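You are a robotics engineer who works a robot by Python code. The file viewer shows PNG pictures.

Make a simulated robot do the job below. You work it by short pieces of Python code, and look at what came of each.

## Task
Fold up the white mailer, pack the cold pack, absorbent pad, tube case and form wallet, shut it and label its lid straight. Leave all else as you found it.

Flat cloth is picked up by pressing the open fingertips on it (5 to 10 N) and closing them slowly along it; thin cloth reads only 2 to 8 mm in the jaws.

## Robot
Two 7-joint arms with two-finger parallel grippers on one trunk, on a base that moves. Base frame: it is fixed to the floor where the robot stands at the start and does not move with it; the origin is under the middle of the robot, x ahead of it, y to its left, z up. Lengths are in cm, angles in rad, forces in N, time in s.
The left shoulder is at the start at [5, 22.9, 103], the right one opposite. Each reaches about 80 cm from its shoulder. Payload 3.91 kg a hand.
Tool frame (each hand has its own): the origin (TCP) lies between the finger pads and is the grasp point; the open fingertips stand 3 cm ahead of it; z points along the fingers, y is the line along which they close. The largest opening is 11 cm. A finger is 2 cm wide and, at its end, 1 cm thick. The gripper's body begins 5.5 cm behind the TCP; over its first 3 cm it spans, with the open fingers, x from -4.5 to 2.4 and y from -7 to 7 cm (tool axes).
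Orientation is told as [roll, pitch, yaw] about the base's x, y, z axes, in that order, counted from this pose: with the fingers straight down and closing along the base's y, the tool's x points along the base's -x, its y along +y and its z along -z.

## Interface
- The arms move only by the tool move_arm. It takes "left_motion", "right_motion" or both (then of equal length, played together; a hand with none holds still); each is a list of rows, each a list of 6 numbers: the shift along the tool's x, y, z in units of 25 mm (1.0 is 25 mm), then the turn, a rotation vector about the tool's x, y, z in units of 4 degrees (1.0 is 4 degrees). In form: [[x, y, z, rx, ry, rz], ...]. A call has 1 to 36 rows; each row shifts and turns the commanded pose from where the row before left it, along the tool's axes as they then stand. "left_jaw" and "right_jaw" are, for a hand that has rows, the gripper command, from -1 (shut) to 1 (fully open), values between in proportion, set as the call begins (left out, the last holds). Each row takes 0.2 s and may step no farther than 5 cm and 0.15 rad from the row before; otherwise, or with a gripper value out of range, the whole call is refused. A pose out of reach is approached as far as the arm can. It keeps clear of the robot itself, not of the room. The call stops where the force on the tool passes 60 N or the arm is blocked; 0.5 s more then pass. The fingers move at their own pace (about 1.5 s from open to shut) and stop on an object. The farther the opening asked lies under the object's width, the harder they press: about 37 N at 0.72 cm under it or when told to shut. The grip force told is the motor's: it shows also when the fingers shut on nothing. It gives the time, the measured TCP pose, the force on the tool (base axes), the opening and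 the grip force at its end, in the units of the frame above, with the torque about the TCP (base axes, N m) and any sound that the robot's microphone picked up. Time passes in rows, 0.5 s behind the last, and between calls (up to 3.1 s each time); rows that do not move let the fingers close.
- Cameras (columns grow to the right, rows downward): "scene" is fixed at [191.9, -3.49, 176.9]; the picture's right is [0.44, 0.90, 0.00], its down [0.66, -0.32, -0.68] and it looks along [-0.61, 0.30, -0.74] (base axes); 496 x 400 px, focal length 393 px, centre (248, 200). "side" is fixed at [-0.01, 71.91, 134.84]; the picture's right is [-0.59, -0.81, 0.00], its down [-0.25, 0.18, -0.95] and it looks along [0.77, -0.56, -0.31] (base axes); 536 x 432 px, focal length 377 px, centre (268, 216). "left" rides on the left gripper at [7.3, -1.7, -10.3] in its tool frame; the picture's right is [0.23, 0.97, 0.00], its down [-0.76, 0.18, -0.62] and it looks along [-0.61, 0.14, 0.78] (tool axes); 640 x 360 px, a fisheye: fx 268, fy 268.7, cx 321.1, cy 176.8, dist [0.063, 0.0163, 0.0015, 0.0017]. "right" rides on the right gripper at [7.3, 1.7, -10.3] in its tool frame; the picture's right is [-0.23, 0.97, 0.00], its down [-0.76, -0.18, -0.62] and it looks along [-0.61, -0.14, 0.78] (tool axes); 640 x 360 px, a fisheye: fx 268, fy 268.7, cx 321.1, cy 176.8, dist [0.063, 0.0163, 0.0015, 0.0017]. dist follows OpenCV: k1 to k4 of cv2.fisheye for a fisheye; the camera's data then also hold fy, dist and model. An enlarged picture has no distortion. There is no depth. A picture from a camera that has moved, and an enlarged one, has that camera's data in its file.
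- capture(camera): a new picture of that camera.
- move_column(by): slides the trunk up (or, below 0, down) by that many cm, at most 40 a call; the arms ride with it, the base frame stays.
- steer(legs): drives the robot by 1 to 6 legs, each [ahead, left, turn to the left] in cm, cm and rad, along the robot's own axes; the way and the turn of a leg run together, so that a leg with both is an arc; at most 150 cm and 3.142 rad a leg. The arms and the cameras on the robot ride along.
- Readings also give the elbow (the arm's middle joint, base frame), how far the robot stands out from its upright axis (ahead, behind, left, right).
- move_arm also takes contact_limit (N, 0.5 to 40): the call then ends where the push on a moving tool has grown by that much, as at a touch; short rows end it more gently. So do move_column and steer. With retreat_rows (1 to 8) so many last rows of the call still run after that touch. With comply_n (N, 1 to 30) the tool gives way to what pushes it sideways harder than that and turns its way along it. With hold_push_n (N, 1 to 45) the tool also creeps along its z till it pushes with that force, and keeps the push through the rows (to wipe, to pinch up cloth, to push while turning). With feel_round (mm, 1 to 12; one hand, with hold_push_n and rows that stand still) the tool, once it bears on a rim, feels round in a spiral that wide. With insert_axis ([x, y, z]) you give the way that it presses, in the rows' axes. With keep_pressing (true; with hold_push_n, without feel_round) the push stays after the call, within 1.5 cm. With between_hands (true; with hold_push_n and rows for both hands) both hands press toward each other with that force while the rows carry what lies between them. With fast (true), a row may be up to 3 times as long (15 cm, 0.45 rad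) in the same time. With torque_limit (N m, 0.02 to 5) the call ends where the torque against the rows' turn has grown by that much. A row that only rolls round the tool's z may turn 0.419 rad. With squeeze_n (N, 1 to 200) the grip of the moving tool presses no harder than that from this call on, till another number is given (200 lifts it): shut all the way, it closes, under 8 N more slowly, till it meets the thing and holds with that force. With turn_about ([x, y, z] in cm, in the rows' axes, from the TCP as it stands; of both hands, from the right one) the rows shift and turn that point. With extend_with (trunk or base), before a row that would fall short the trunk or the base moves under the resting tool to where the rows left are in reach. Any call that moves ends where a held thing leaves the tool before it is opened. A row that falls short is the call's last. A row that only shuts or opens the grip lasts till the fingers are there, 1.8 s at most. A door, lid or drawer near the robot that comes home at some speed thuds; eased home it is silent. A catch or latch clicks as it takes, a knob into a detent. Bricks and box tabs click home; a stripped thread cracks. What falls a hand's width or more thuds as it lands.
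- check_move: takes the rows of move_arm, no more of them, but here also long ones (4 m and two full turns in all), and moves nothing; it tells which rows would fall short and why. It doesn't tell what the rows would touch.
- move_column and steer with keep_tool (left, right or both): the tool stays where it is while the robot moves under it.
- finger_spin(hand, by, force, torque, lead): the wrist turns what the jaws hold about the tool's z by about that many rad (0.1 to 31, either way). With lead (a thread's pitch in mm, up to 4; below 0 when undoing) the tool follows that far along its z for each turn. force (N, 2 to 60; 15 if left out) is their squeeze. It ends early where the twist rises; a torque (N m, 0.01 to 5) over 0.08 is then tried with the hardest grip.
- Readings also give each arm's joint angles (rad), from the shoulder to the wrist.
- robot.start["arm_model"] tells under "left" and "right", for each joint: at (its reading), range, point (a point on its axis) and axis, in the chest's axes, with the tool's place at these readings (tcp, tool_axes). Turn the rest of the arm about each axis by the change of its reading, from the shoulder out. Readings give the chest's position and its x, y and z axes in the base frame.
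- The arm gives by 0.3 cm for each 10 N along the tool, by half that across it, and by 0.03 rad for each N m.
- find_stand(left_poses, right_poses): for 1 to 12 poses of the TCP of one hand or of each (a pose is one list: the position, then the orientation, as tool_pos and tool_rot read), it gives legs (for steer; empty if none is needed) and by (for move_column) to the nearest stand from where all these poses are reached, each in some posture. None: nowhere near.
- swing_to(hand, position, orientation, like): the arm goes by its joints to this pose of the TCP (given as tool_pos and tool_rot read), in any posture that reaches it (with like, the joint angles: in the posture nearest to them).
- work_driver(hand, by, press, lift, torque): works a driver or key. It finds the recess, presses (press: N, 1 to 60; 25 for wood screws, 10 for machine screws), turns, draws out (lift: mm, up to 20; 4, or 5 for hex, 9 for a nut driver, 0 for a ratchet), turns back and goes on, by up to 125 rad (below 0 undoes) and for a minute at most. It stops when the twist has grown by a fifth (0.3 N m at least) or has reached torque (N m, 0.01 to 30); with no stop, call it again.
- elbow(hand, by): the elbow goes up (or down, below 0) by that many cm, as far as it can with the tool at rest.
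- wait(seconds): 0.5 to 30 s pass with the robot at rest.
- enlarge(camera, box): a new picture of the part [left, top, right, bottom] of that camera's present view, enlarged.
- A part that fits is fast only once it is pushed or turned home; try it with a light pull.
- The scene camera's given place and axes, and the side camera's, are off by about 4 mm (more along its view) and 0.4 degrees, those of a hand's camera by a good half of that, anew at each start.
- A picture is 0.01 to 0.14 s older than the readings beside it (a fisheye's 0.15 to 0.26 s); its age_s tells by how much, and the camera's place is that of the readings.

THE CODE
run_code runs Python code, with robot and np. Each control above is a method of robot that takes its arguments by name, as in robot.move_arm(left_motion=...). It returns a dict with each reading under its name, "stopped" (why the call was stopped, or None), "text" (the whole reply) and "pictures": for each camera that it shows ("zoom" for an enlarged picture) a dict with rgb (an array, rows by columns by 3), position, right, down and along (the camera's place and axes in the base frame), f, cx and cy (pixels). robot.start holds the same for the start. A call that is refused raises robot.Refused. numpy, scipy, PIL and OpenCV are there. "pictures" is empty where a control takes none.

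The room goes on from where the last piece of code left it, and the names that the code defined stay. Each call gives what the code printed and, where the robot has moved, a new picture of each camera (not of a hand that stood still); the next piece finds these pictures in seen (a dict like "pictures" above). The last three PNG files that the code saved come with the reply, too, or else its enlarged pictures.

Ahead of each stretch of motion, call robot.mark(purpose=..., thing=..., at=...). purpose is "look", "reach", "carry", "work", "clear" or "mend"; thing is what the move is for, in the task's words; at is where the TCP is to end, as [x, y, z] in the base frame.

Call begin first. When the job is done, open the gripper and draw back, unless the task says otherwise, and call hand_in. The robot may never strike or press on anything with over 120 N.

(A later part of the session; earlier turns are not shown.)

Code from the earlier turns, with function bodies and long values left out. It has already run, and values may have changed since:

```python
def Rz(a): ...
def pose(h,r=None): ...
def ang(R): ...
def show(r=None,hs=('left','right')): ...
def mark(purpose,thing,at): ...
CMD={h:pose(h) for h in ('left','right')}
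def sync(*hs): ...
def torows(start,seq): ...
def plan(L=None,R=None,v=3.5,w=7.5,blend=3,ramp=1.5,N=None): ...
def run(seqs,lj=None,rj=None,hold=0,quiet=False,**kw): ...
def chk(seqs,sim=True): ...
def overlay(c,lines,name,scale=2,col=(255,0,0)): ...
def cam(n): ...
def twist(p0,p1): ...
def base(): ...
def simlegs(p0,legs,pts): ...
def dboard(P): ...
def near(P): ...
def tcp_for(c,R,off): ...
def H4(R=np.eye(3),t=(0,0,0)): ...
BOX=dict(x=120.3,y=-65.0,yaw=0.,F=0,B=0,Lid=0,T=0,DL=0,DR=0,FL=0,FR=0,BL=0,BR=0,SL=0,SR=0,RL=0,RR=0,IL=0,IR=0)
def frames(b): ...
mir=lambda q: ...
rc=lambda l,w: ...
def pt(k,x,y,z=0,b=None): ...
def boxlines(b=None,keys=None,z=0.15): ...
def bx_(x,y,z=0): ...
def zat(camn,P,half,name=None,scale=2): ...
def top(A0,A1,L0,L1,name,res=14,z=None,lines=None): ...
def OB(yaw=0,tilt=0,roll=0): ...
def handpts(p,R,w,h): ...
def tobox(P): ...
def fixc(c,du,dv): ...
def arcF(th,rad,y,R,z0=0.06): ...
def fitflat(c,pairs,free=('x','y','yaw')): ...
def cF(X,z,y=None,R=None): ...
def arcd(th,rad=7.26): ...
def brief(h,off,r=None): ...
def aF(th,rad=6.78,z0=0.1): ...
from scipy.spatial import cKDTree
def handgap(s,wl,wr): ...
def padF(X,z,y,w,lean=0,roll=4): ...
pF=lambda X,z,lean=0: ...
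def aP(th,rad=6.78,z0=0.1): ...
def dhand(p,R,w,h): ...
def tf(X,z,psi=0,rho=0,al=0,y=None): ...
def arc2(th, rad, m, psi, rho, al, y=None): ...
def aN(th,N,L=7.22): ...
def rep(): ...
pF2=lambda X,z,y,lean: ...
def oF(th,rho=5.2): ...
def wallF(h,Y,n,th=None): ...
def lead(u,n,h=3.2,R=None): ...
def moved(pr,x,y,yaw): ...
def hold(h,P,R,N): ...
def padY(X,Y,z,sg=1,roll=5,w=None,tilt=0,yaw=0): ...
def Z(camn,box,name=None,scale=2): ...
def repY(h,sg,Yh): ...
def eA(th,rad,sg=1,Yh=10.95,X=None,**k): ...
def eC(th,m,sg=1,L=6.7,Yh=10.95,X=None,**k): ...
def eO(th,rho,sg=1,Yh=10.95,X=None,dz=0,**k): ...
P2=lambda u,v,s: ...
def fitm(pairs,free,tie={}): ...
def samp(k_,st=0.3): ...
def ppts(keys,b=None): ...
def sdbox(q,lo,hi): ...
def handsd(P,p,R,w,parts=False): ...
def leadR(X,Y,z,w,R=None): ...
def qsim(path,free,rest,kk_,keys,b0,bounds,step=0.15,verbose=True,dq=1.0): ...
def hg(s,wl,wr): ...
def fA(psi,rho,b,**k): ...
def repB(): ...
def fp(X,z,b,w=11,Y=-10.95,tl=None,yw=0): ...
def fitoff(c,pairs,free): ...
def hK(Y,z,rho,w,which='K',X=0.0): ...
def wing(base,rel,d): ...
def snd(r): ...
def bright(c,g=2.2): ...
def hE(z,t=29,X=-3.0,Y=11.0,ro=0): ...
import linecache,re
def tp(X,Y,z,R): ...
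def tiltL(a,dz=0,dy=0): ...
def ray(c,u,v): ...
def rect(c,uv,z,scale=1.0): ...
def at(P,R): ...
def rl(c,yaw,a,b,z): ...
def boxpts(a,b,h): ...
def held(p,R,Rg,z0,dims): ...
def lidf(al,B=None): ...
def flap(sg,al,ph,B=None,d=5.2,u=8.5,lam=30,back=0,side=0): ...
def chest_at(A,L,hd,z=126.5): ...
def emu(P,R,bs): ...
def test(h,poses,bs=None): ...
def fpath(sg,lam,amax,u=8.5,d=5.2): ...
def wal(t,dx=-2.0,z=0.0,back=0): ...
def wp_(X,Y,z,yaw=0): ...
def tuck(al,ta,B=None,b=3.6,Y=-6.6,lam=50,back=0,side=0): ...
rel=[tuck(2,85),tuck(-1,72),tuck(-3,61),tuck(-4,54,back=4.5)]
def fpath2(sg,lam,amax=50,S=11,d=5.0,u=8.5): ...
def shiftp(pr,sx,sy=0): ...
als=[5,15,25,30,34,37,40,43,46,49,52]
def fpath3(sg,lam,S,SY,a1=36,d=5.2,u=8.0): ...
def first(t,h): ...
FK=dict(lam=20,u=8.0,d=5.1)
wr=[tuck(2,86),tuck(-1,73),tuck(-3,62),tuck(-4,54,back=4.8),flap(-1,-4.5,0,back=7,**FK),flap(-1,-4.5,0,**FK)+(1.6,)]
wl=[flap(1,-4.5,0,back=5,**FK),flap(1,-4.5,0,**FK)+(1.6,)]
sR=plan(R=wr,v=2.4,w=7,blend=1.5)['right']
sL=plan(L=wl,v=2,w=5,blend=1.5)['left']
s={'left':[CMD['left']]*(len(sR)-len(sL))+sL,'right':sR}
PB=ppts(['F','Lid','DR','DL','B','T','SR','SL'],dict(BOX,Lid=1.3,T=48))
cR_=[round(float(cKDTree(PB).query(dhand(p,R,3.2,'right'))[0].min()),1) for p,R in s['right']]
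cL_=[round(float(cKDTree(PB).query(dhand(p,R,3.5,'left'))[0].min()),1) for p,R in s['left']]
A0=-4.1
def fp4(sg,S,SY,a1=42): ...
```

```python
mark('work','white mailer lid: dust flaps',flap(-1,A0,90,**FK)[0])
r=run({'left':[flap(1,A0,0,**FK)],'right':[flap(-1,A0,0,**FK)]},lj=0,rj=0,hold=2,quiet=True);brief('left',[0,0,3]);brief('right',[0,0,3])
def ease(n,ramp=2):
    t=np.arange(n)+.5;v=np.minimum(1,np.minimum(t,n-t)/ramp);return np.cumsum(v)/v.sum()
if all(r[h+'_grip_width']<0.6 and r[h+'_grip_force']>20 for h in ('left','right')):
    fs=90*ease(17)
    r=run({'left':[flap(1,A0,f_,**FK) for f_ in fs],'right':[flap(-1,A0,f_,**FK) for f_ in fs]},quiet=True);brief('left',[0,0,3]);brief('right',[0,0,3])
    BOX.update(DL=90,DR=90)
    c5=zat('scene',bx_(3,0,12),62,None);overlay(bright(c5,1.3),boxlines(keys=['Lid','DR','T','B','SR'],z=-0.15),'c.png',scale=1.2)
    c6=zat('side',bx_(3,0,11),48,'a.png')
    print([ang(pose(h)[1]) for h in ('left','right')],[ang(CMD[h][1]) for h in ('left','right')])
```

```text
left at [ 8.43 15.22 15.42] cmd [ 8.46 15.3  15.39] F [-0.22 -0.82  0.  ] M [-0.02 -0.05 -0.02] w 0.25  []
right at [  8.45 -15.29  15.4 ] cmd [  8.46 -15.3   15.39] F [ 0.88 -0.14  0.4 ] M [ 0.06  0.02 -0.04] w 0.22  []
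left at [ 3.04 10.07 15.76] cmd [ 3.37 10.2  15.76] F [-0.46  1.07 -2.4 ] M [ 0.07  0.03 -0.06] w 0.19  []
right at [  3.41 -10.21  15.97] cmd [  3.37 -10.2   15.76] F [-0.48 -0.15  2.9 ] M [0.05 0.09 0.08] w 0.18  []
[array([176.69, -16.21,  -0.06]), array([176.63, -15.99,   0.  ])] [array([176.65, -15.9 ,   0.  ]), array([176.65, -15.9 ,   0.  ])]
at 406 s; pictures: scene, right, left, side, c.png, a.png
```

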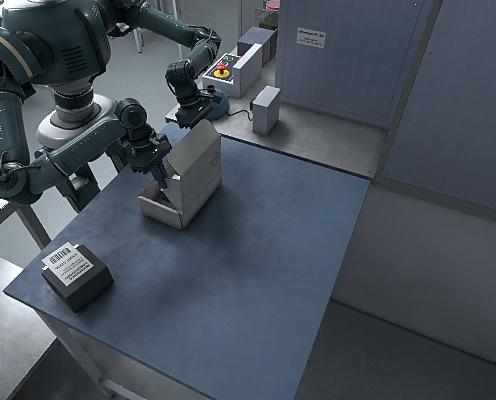

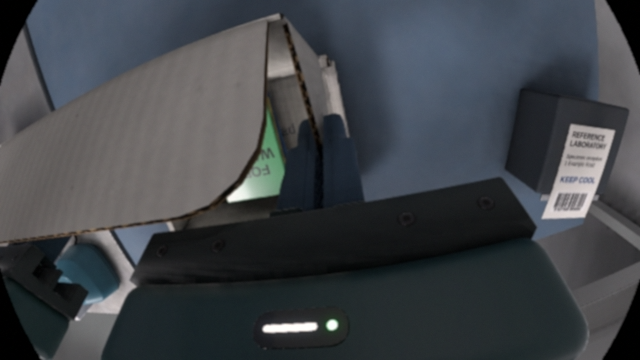

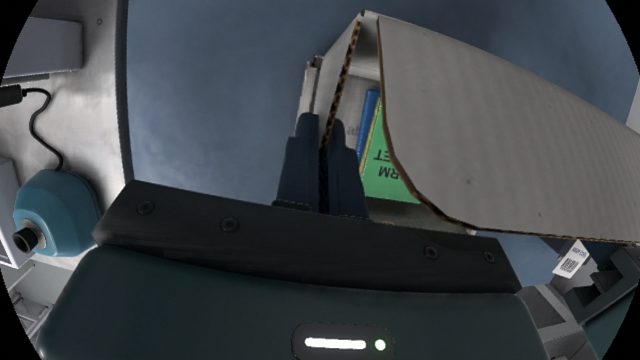

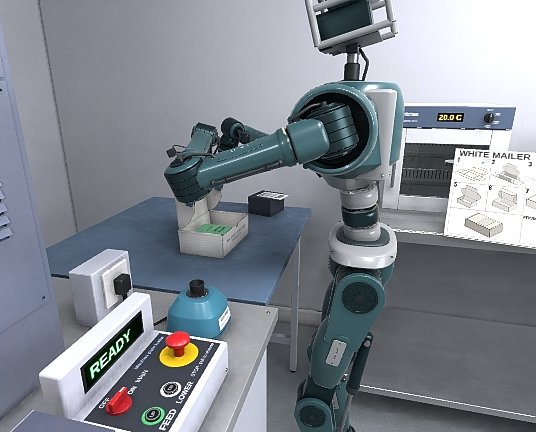

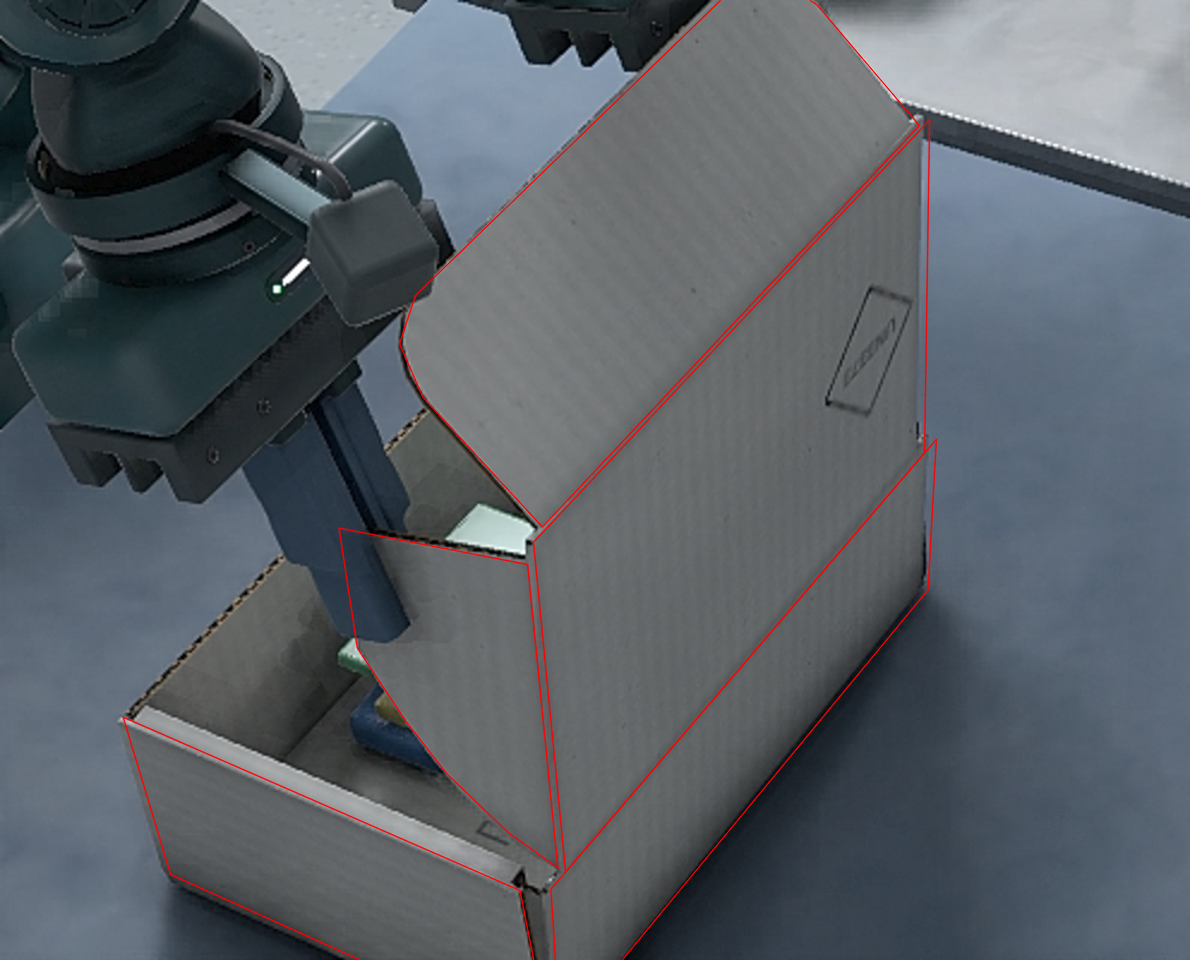

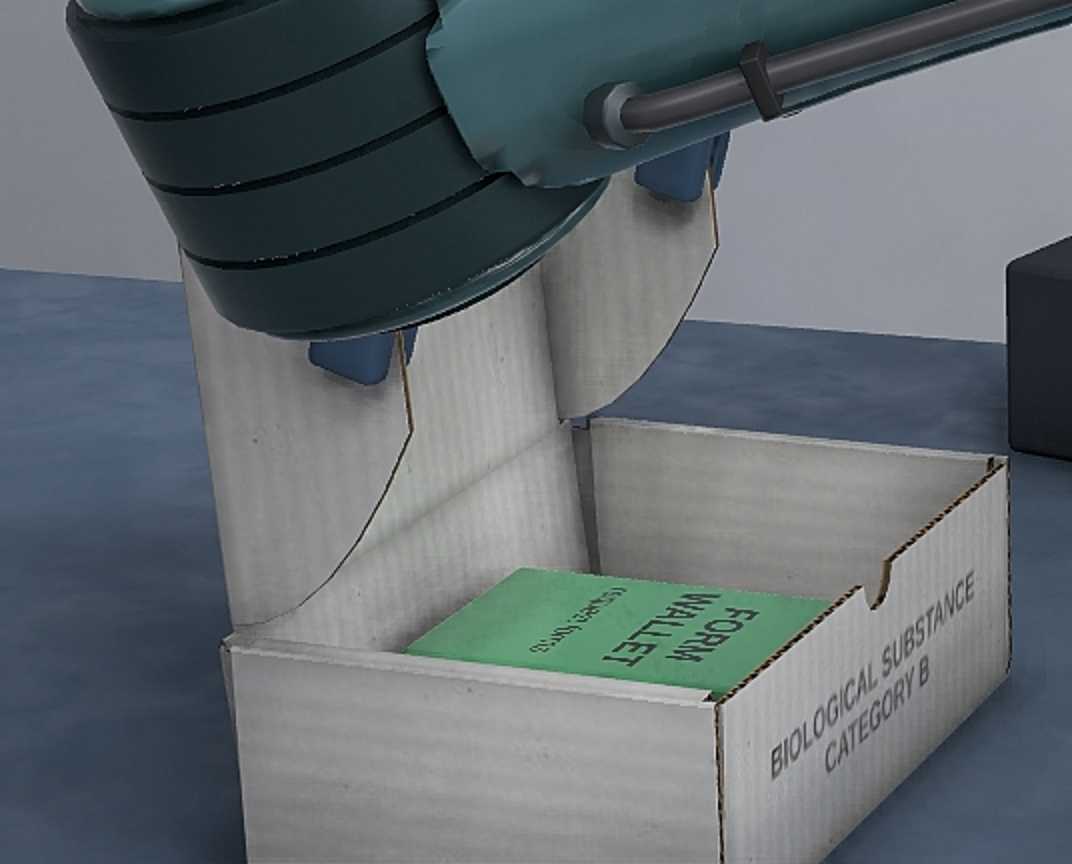

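```python
sync();S,SY,A1=11.3,7.0,42
e_=ease(16,2.5);e_=np.r_[0.003,e_]
def sw(sg,f): return shiftp(flap(sg,A0+(A1-A0)*f,90.5+1.5*min(1,f*3),84.24+5.76*min(1,f*3),**FK),S*f,SY*f)
s={'left':[sw(1,f) for f in e_],'right':[sw(-1,f) for f in e_]}
t=robot.check_move(**{h+'_motion':torows(CMD[h],s[h]) for h in s})['text'];print(t[:300])
if 'every row' in t:
    mark('work','white mailer lid',s['right'][-1][0])
    r=run(s,quiet=True)
    o=bx_(S,SY);BOX.update(x=o[0],y=o[1],B=90,Lid=A1,DL=91.5,DR=91.5)
    brief('left',[0,0,3]);brief('right',[0,0,3]);print(snd(r));show()
    c5=zat('scene',bx_(0,0,9),66,None);overlay(bright(c5,1.3),boxlines(keys=['Lid','DR','T','B','SR'],z=-0.15),'c.png',scale=1.2)
    c6=zat('side',bx_(1,0,9),44,'a.png')
```

```text
every row is in reach
left at [-1.73 10.16 10.26] cmd [-1.99 10.02  9.98] F [ 0.9   1.08 -2.3 ] M [ 0.04 -0.18  0.01] w 0.19  []
right at [ -2.27 -10.    10.  ] cmd [ -1.99 -10.02   9.98] F [-1.74 -2.93  6.9 ] M [ 0.12 -0.02 -0.02] w 0.18  []
[]
t 409.7 stopped: None chest [ 47.81 -45.93 127.13] hd 0.2
  left tcp [100.45 -38.52  97.66] tip [103.09 -38.65  96.24] ytr [-178.84  -61.76    3.44] F [ 0.96  1.02 -2.3 ] M [ 0.03 -0.18  0.01] w 0.19 37.2
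     q [ 1.76  0.1  -2.55  1.85 -2.87  1.2   2.52] elb [ 83.42 -20.84 131.48] clr [93.5 94.2 94.5 95.5]
  right tcp [ 98.75 -58.52  97.4 ] tip [101.38 -58.74  95.98] ytr [172.62 -61.76  -2.35] F [-1.91 -2.83  6.9 ] M [ 0.12 -0.03 -0.02] w 0.18 36.8
     q [ 1.75  0.23 -2.55  1.95 -2.87  1.32  2.52] elb [ 83.17 -74.66 130.84] clr [93.5 94.2 94.5 95.5]
at 410 s; pictures: scene, right, left, side, c.png, a.png
```

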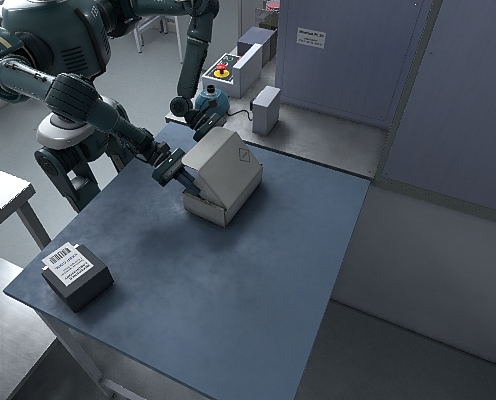

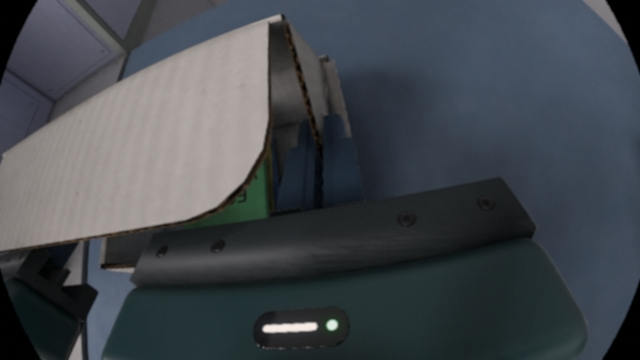

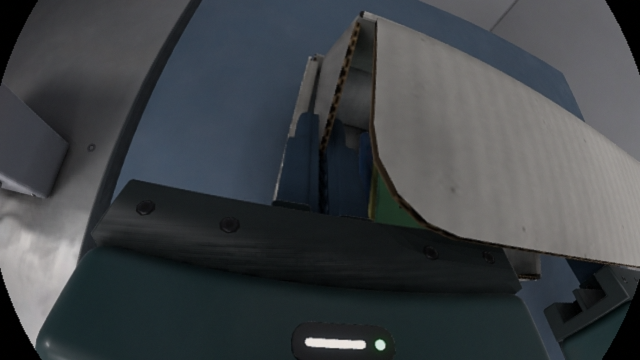

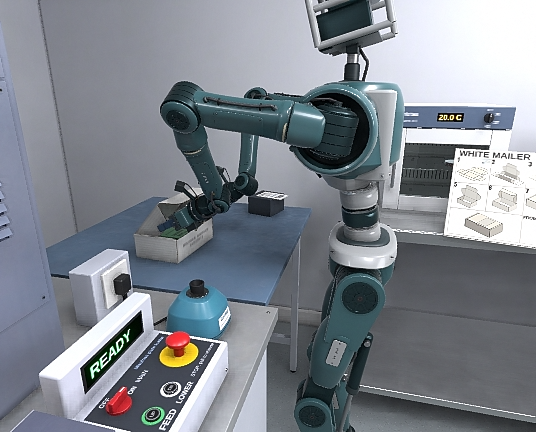

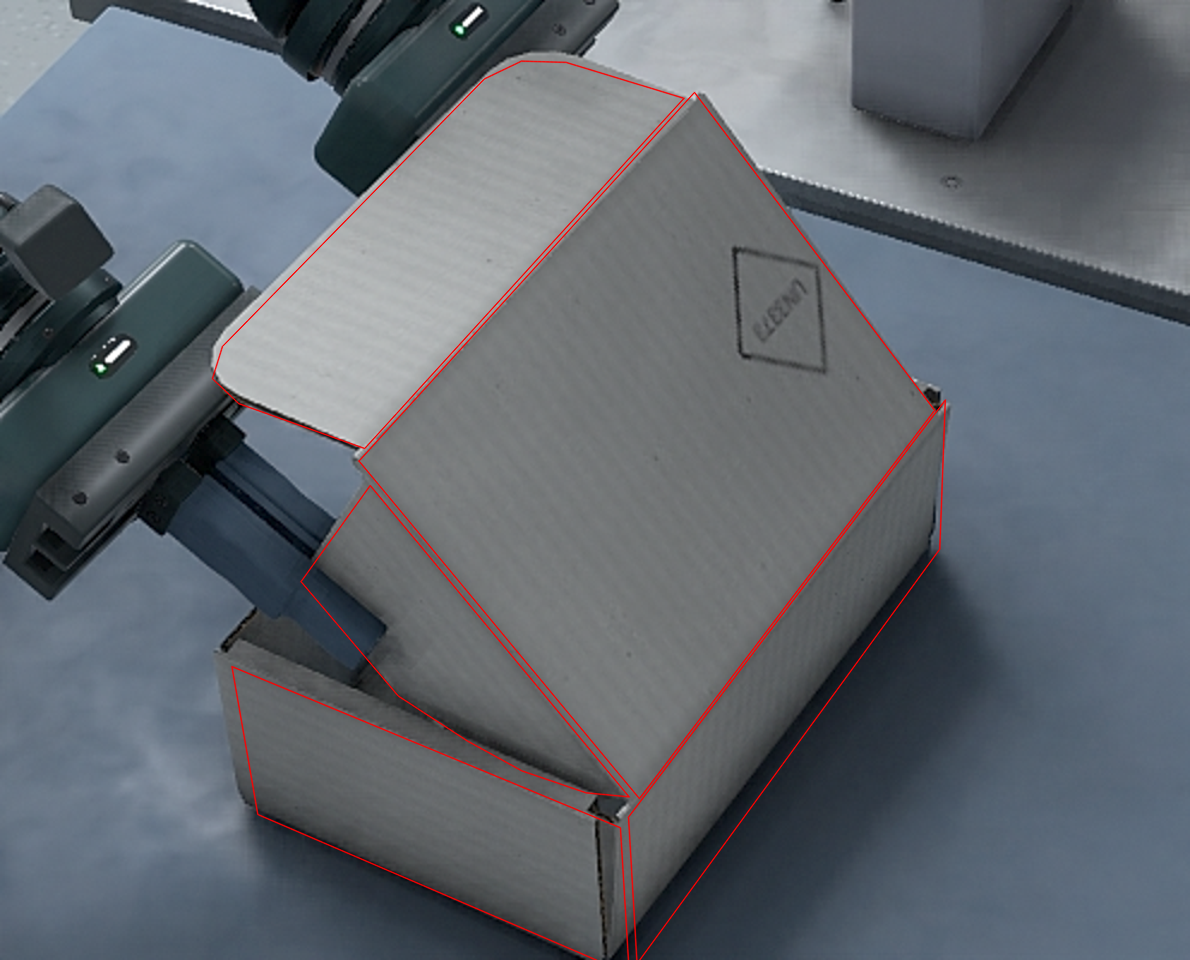

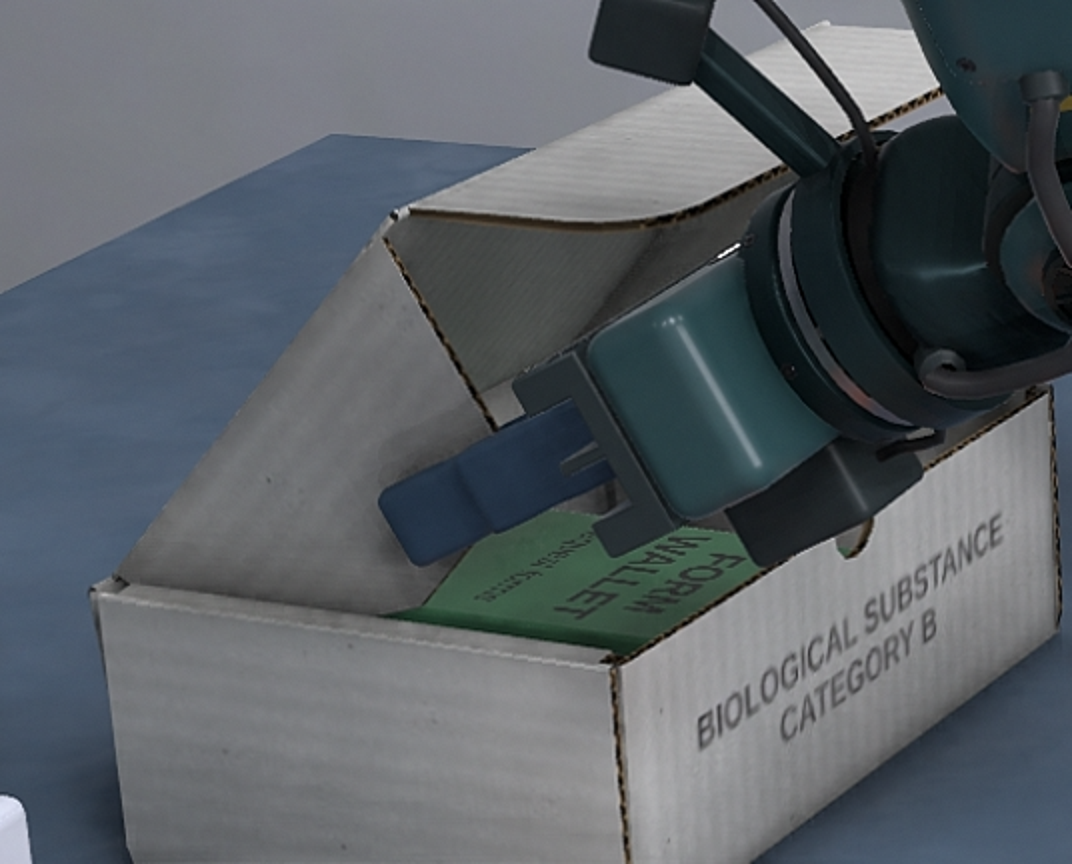

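```python
BOX.update(B=85,Lid=47)
pairs=[(c5,('SR',(0,-7.3,-0.15),P2(243,801,1.2))),(c5,('SR',(7.3,-7.3,-0.1),P2(217,654,1.2))),(c5,('SR',(7.3,7.3,-0.1),P2(595,816,1.2))),(c5,('SR',(0,7.3,-0.15),P2(605,958,1.2))),
(c5,('SL',(0,-7.3,-0.15),P2(930,552,1.2))),(c5,('Lid',(13.9,-10.2,-0.1),P2(357,459,1.2))),(c5,('Lid',(13.9,10.2,-0.1),P2(699,95,1.2))),(c5,('Lid',(0,-10.2,-0.1),P2(636,800,1.2))),(c5,('Lid',(0,10.2,-0.1),P2(937,408,1.2)))]
fitm(pairs,('x','y','yaw','B','Lid'))
c7=zat('scene',bx_(0,0,8),70,None);overlay(bright(c7,1.3),boxlines(keys=['Lid','DR','T','B','SR'],z=-0.15),'c.png',scale=1.2)
overlay(cam('right'),boxlines(keys=['Lid','DR','T','F'],z=0),'a.png',1.6);overlay(cam('left'),boxlines(keys=['Lid','DL','T','F'],z=0),'b.png',1.6)
brief('left',[0,0,3]);brief('right',[0,0,3])
```

```text
{'x': 103.59, 'y': -48.78, 'yaw': -4.3, 'B': 84.51, 'Lid': 47.64} res [ -2.   0.  -2.  -1.   2.   1.   1.   6.   3. -13.  -1.  -0.   1.  -1.  -2.  -1.   1.   5.]
left at [-1.26 10.07 10.26] cmd [-1.52  9.93  9.98] F [ 0.88  1.09 -2.3 ] M [ 0.05 -0.18  0.01] w 0.19  []
right at [ -1.46 -10.1   10.  ] cmd [ -1.18 -10.12   9.98] F [-1.69 -2.96  6.9 ] M [ 0.12 -0.02 -0.02] w 0.18  []
at 410 s; pictures: c.png, a.png, b.png
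```

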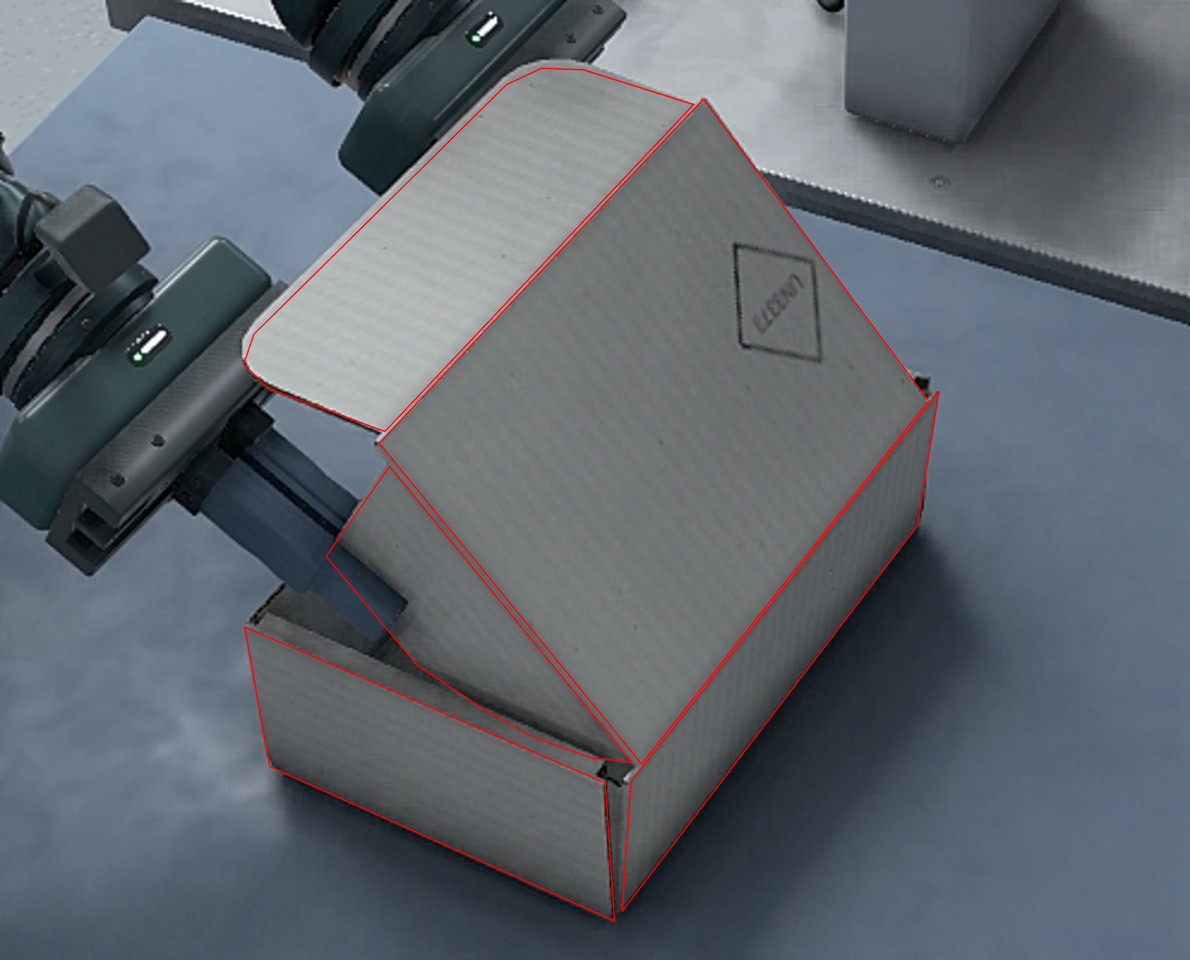

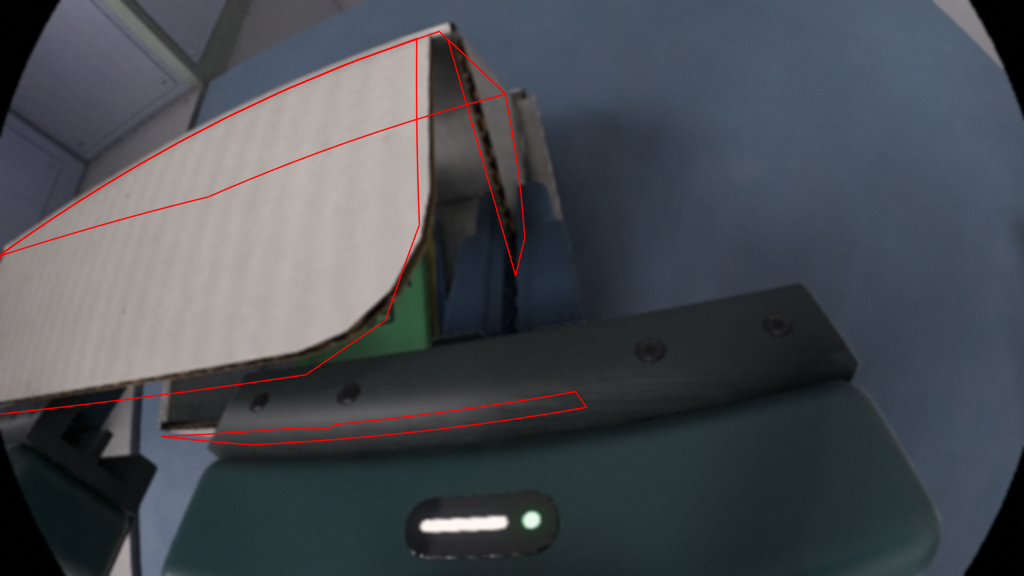

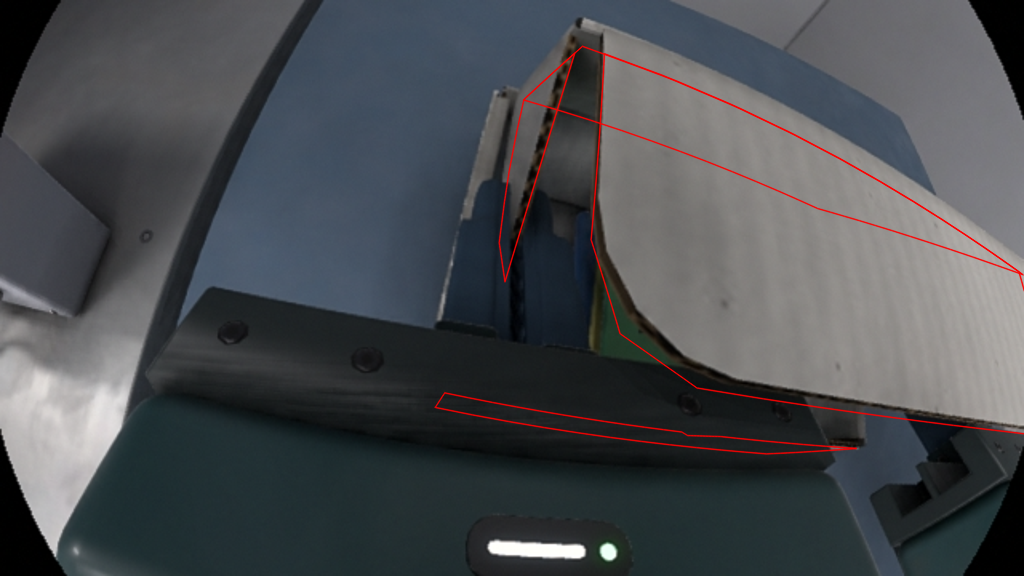

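```python
BOX['T']=47;sync();AL=BOX['B']+BOX['Lid']-90
def onlid(al,gap=0,u=11,Y=6.3,t=12,B=None):
    H,eu,en=lidf(al,B);R=OB(180,-t);return (tcp_for(bx_(*(H+u*eu+(0.15+gap)*en+[0,Y,0])),R,[-1,0,3]),R)
def ontuck(al,ta,t,gap=0,b=4.5,Y=-6.3,B=None):
    H,eu,en=lidf(al,B);a=np.radians(al+ta);et=np.array([-np.sin(a),0,np.cos(a)]);eo=np.array([np.cos(a),0,np.sin(a)]);R=OB(-180,-t)
    off=abs(np.sin(np.radians(al+ta-90-t)))
    return tp(*(H+13.9*eu+b*et+(0.15+off+gap)*eo+[0,Y,0]),R)
pL,RL_=CMD['left'];pR,RR_=CMD['right'];B_=Rz(BOX['yaw'])
wl=[(pL-0.3*RL_[:,2],RL_,0.3),(pL-4.3*RL_[:,2]+B_@[0,0.6,0],RL_),tp(-6.0,13.2,15.0,OB(180,-52)),tp(-4.5,12,20.3,OB(180,-32)),tp(0.5,7.5,19.8,OB(180,-16)),onlid(AL,0.8),onlid(AL,0.0)+(0.6,)]
sL=plan(L=wl,v=2.4,w=7,blend=1.8);chk(sL);print(hg(sL,1.6,0.3).min())
PB=ppts(['F','Lid','DR','DL','B','T','SR','SL','IL','IR'])
print([round(float(min(cKDTree(PB).query(dhand(p,R,1.6,'left'))[0].min(),handsd(PB,p,R,1.6).min())),1) for p,R in sL['left']])
wr=[(pR-0.3*RR_[:,2],RR_,0.3),(pR-4.3*RR_[:,2]+B_@[0,-0.6,0],RR_),tp(-6.3,-13.2,15.0,OB(-180,-52)),tp(-6.8,-11.5,20.0,OB(-180,-35)),ontuck(AL,47,25,gap=1.2),ontuck(AL,47,25)+(0.7,)]
sR=plan(R=wr,v=2.4,w=7,blend=1.8)
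print([round(float(min(cKDTree(PB).query(dhand(p,R,1.6,'right'))[0].min(),handsd(PB,p,R,1.6).min())),1) for p,R in sR['right']])
st=[(AL,47,25),(44,60,29),(47,73,34),(51,85,40),(55,95,45),(58,101,48),(62,102,50),(66.5,102,50)]
L_=[w[:2] for w in wl]+[wl[-1][:2]]*len(wr)+[onlid(a_) for a_,_,_ in st];R_=[CMD['right']]*len(wl)+[w[:2] for w in wr]+[ontuck(*x) for x in st]
print(robot.check_move(left_motion=torows(CMD['left'],L_),right_motion=torows(CMD['right'],R_))['text'][:600]);print(hg({'left':L_,'right':R_},1.6,1.6))
```

```text
16 rows: every row is in reach
  left q [ 1.89  0.08 -2.25  1.23 -1.19  0.98  0.91] err 0.03 elb [ 82.61 -21.9  135.57] minclr [93.5 94.2 94.5 95.5]
8.2
[0.7, 0.8, 0.7, 0.4, 1.7, 1.3, 1.4, 1.0, 1.5, 1.9, 1.9, 1.7, 1.4, 0.8, 0.4, 0.2]
[0.8, 0.7, 0.7, 0.4, 1.4, 1.5, 1.5, 0.8, 1.1, 1.5, 1.4, 1.0, 0.4, 0.2]
every row is in reach
[ 8.2  8.8 11.9 13.1 12.9 11.  10.4 10.4 11.9 12.2  8.8  3.9  4.2  4.2  5.1  5.8  6.4  6.8  7.1  7.3  7.4]
at 410 s; pictures: scene, side
```

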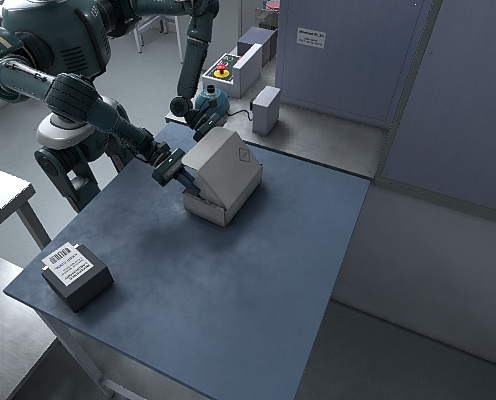

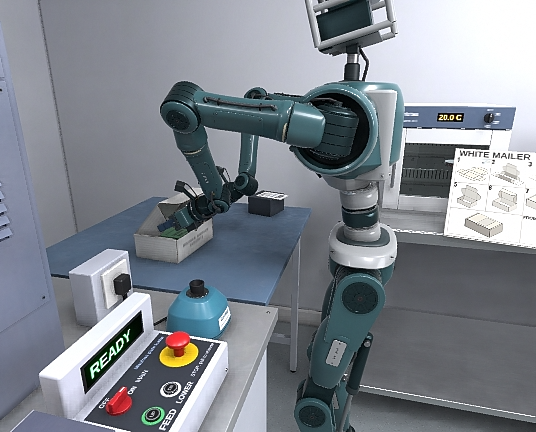

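```python
wl=[(pL-0.3*RL_[:,2],RL_,0.3),(pL-5.2*RL_[:,2],RL_),tp(-6.8,13.4,15.2,OB(180,-52)),tp(-5.0,12.3,20.6,OB(180,-32)),tp(0.7,7.5,20.1,OB(180,-16)),onlid(AL,0.8),onlid(AL,-0.05)+(0.6,)]
sL=plan(L=wl,v=2.4,w=7,blend=1.6)
print([round(float(min(cKDTree(PB).query(dhand(p,R,1.8,'left'))[0].min(),handsd(PB,p,R,1.8).min())),1) for p,R in sL['left']])
mark('reach','white mailer lid',sL['left'][-1][0])
r=run(sL,lj=1.8,quiet=True);brief('left',[-1,0,3]);brief('right',[0,0,3])
c7=zat('scene',bx_(0,0,9),66,None);overlay(bright(c7,1.3),boxlines(keys=['Lid','DR','T','B','SR'],z=-0.15),'c.png',scale=1.1)
c6=zat('side',bx_(1,0,10),44,'a.png')
```

```text
[0.8, 0.8, 0.8, 0.8, 1.9, 1.4, 1.8, 1.3, 1.4, 2.2, 2.2, 2.1, 2.0, 1.5, 0.8, 0.3, 0.1]
left at [ 0.53  6.26 15.49] cmd [ 0.54  6.3  15.64] F [ 3.71 -0.27  2.5 ] M [-0.04 -0.04  0.  ] w 1.79  []
right at [ -1.31 -10.14   9.99] cmd [ -1.46 -10.1   10.  ] F [-0.97 -0.18  0.4 ] M [-0.01 -0.2   0.1 ] w 0.18  []
at 413 s; pictures: scene, left, side, c.png, a.png
```

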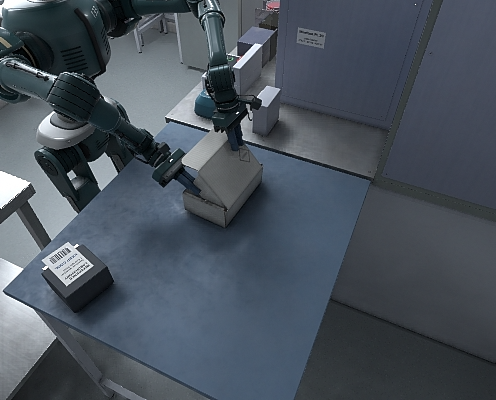

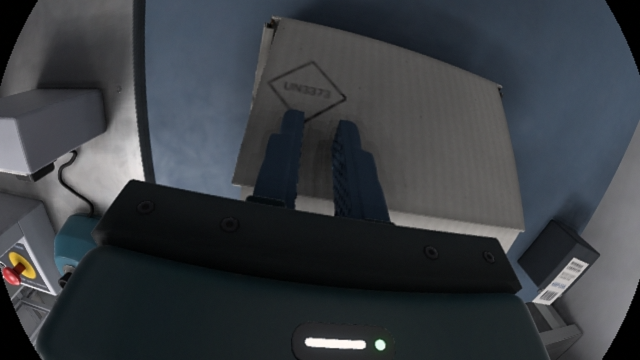

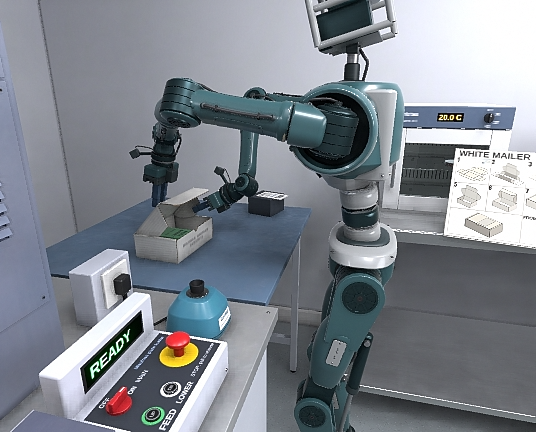

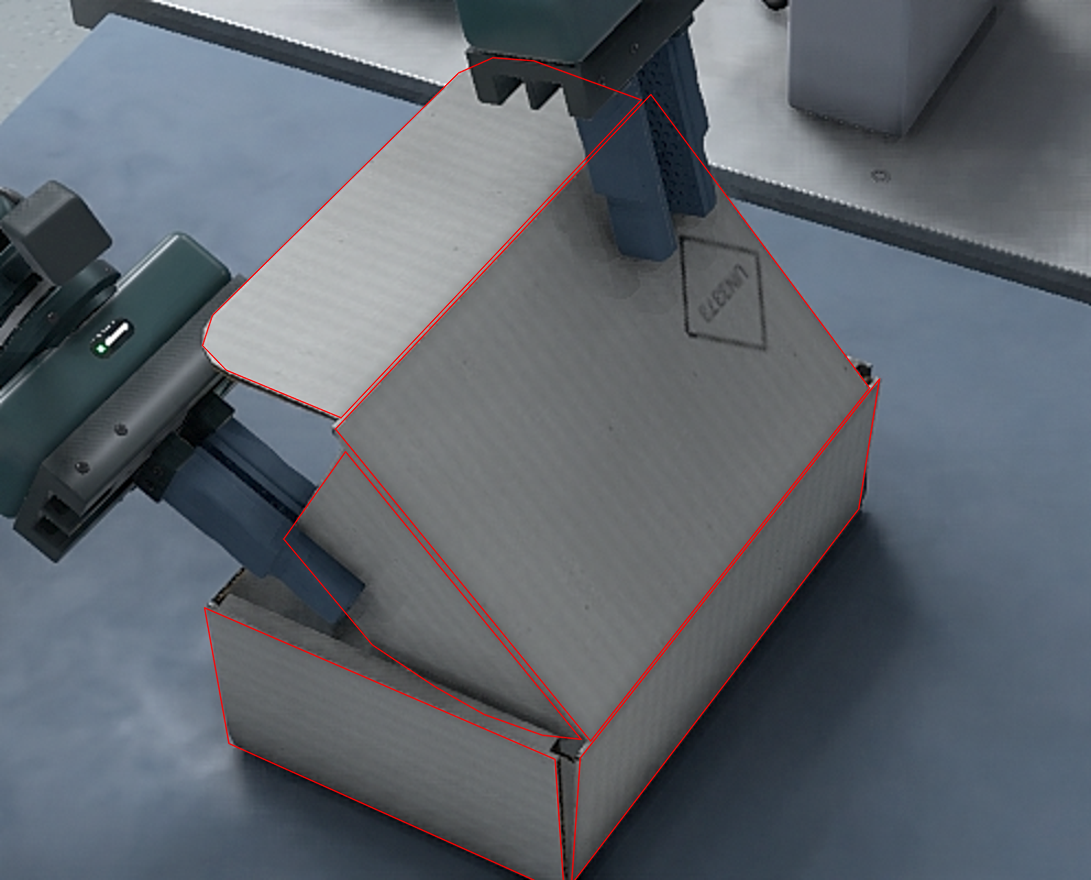

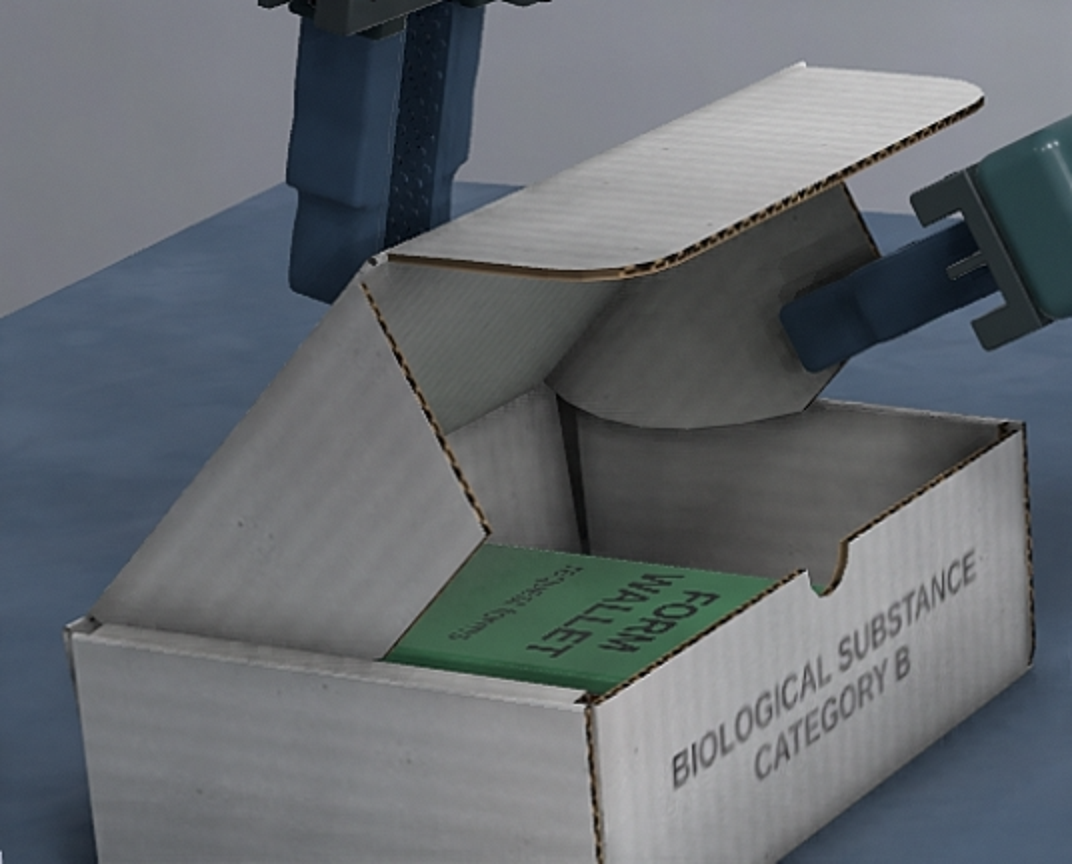

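```python
sync('right');pR,RR_=CMD['right']
wr=[(pR-0.3*RR_[:,2],RR_,0.3),(pR-5.2*RR_[:,2],RR_),tp(-7.0,-13.4,15.2,OB(-180,-52)),tp(-7.0,-11.8,20.4,OB(-180,-35)),ontuck(AL,47,25,gap=1.3),ontuck(AL,47,25,gap=0.1)+(1.0,)]
sR=plan(R=wr,v=2.4,w=7,blend=1.6)
print([round(float(min(cKDTree(PB).query(dhand(p,R,1.8,'right'))[0].min(),handsd(PB,p,R,1.8).min())),1) for p,R in sR['right']])
mark('reach','white mailer lid: tuck flap',sR['right'][-1][0])
r=run(sR,rj=1.8,quiet=True);brief('left',[-1,0,3]);brief('right',[0,0,3])
stA=np.array([(AL,47,25),(44,60,29),(47,73,34),(51,85,40),(54.5,95,45),(57.5,102,48)]);u_=np.r_[0,np.cumsum(np.diff(stA[:,0]+stA[:,1]))];u_/=u_[-1]
rows=[[np.interp(f,u_,stA[:,j]) for j in range(3)] for f in ease(13,2)]
mark('work','white mailer lid and its tuck flap',ontuck(*rows[-1])[0])
r=run({'left':[onlid(x[0],-0.1) for x in rows],'right':[ontuck(*x,gap=-0.15) for x in rows]},quiet=True);brief('left',[-1,0,3]);brief('right',[0,0,3])
bb=dict(BOX,Lid=57.5+5.5,T=102)
c7=zat('scene',bx_(0,-3,8),56,None);overlay(bright(c7,1.3),boxlines(bb,keys=['Lid','DR','T','B','SR'],z=-0.15),'c.png',scale=1.1)
c6=zat('side',bx_(-3,3,9),36,'a.png')
```

```text
[0.8, 0.8, 0.8, 0.8, 1.8, 1.7, 1.8, 1.2, 1.4, 1.8, 1.7, 1.3, 0.6, 0.3]
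left at [ 0.39  6.04 15.36] cmd [ 0.54  6.3  15.64] F [ 0.75 -0.15  1.2 ] M [-0.02 -0.01 -0.01] w 1.79  []
right at [-5.94 -6.47 18.32] cmd [-5.97 -6.3  18.47] F [0.61 0.18 0.7 ] M [-0.04  0.    0.01] w 1.83  []
left at [-1.33  6.14 13.1 ] cmd [-1.4   6.3  13.37] F [ 0.81  0.29 -0.4 ] M [-0.02 -0.02  0.02] w 1.79  []
right at [-5.78 -6.31 10.56] cmd [-5.79 -6.3  10.8 ] F [-1.85  1.89  1.6 ] M [0.04 0.02 0.05] w 1.84  []
at 420 s; pictures: scene, right, left, side, c.png, a.png
```

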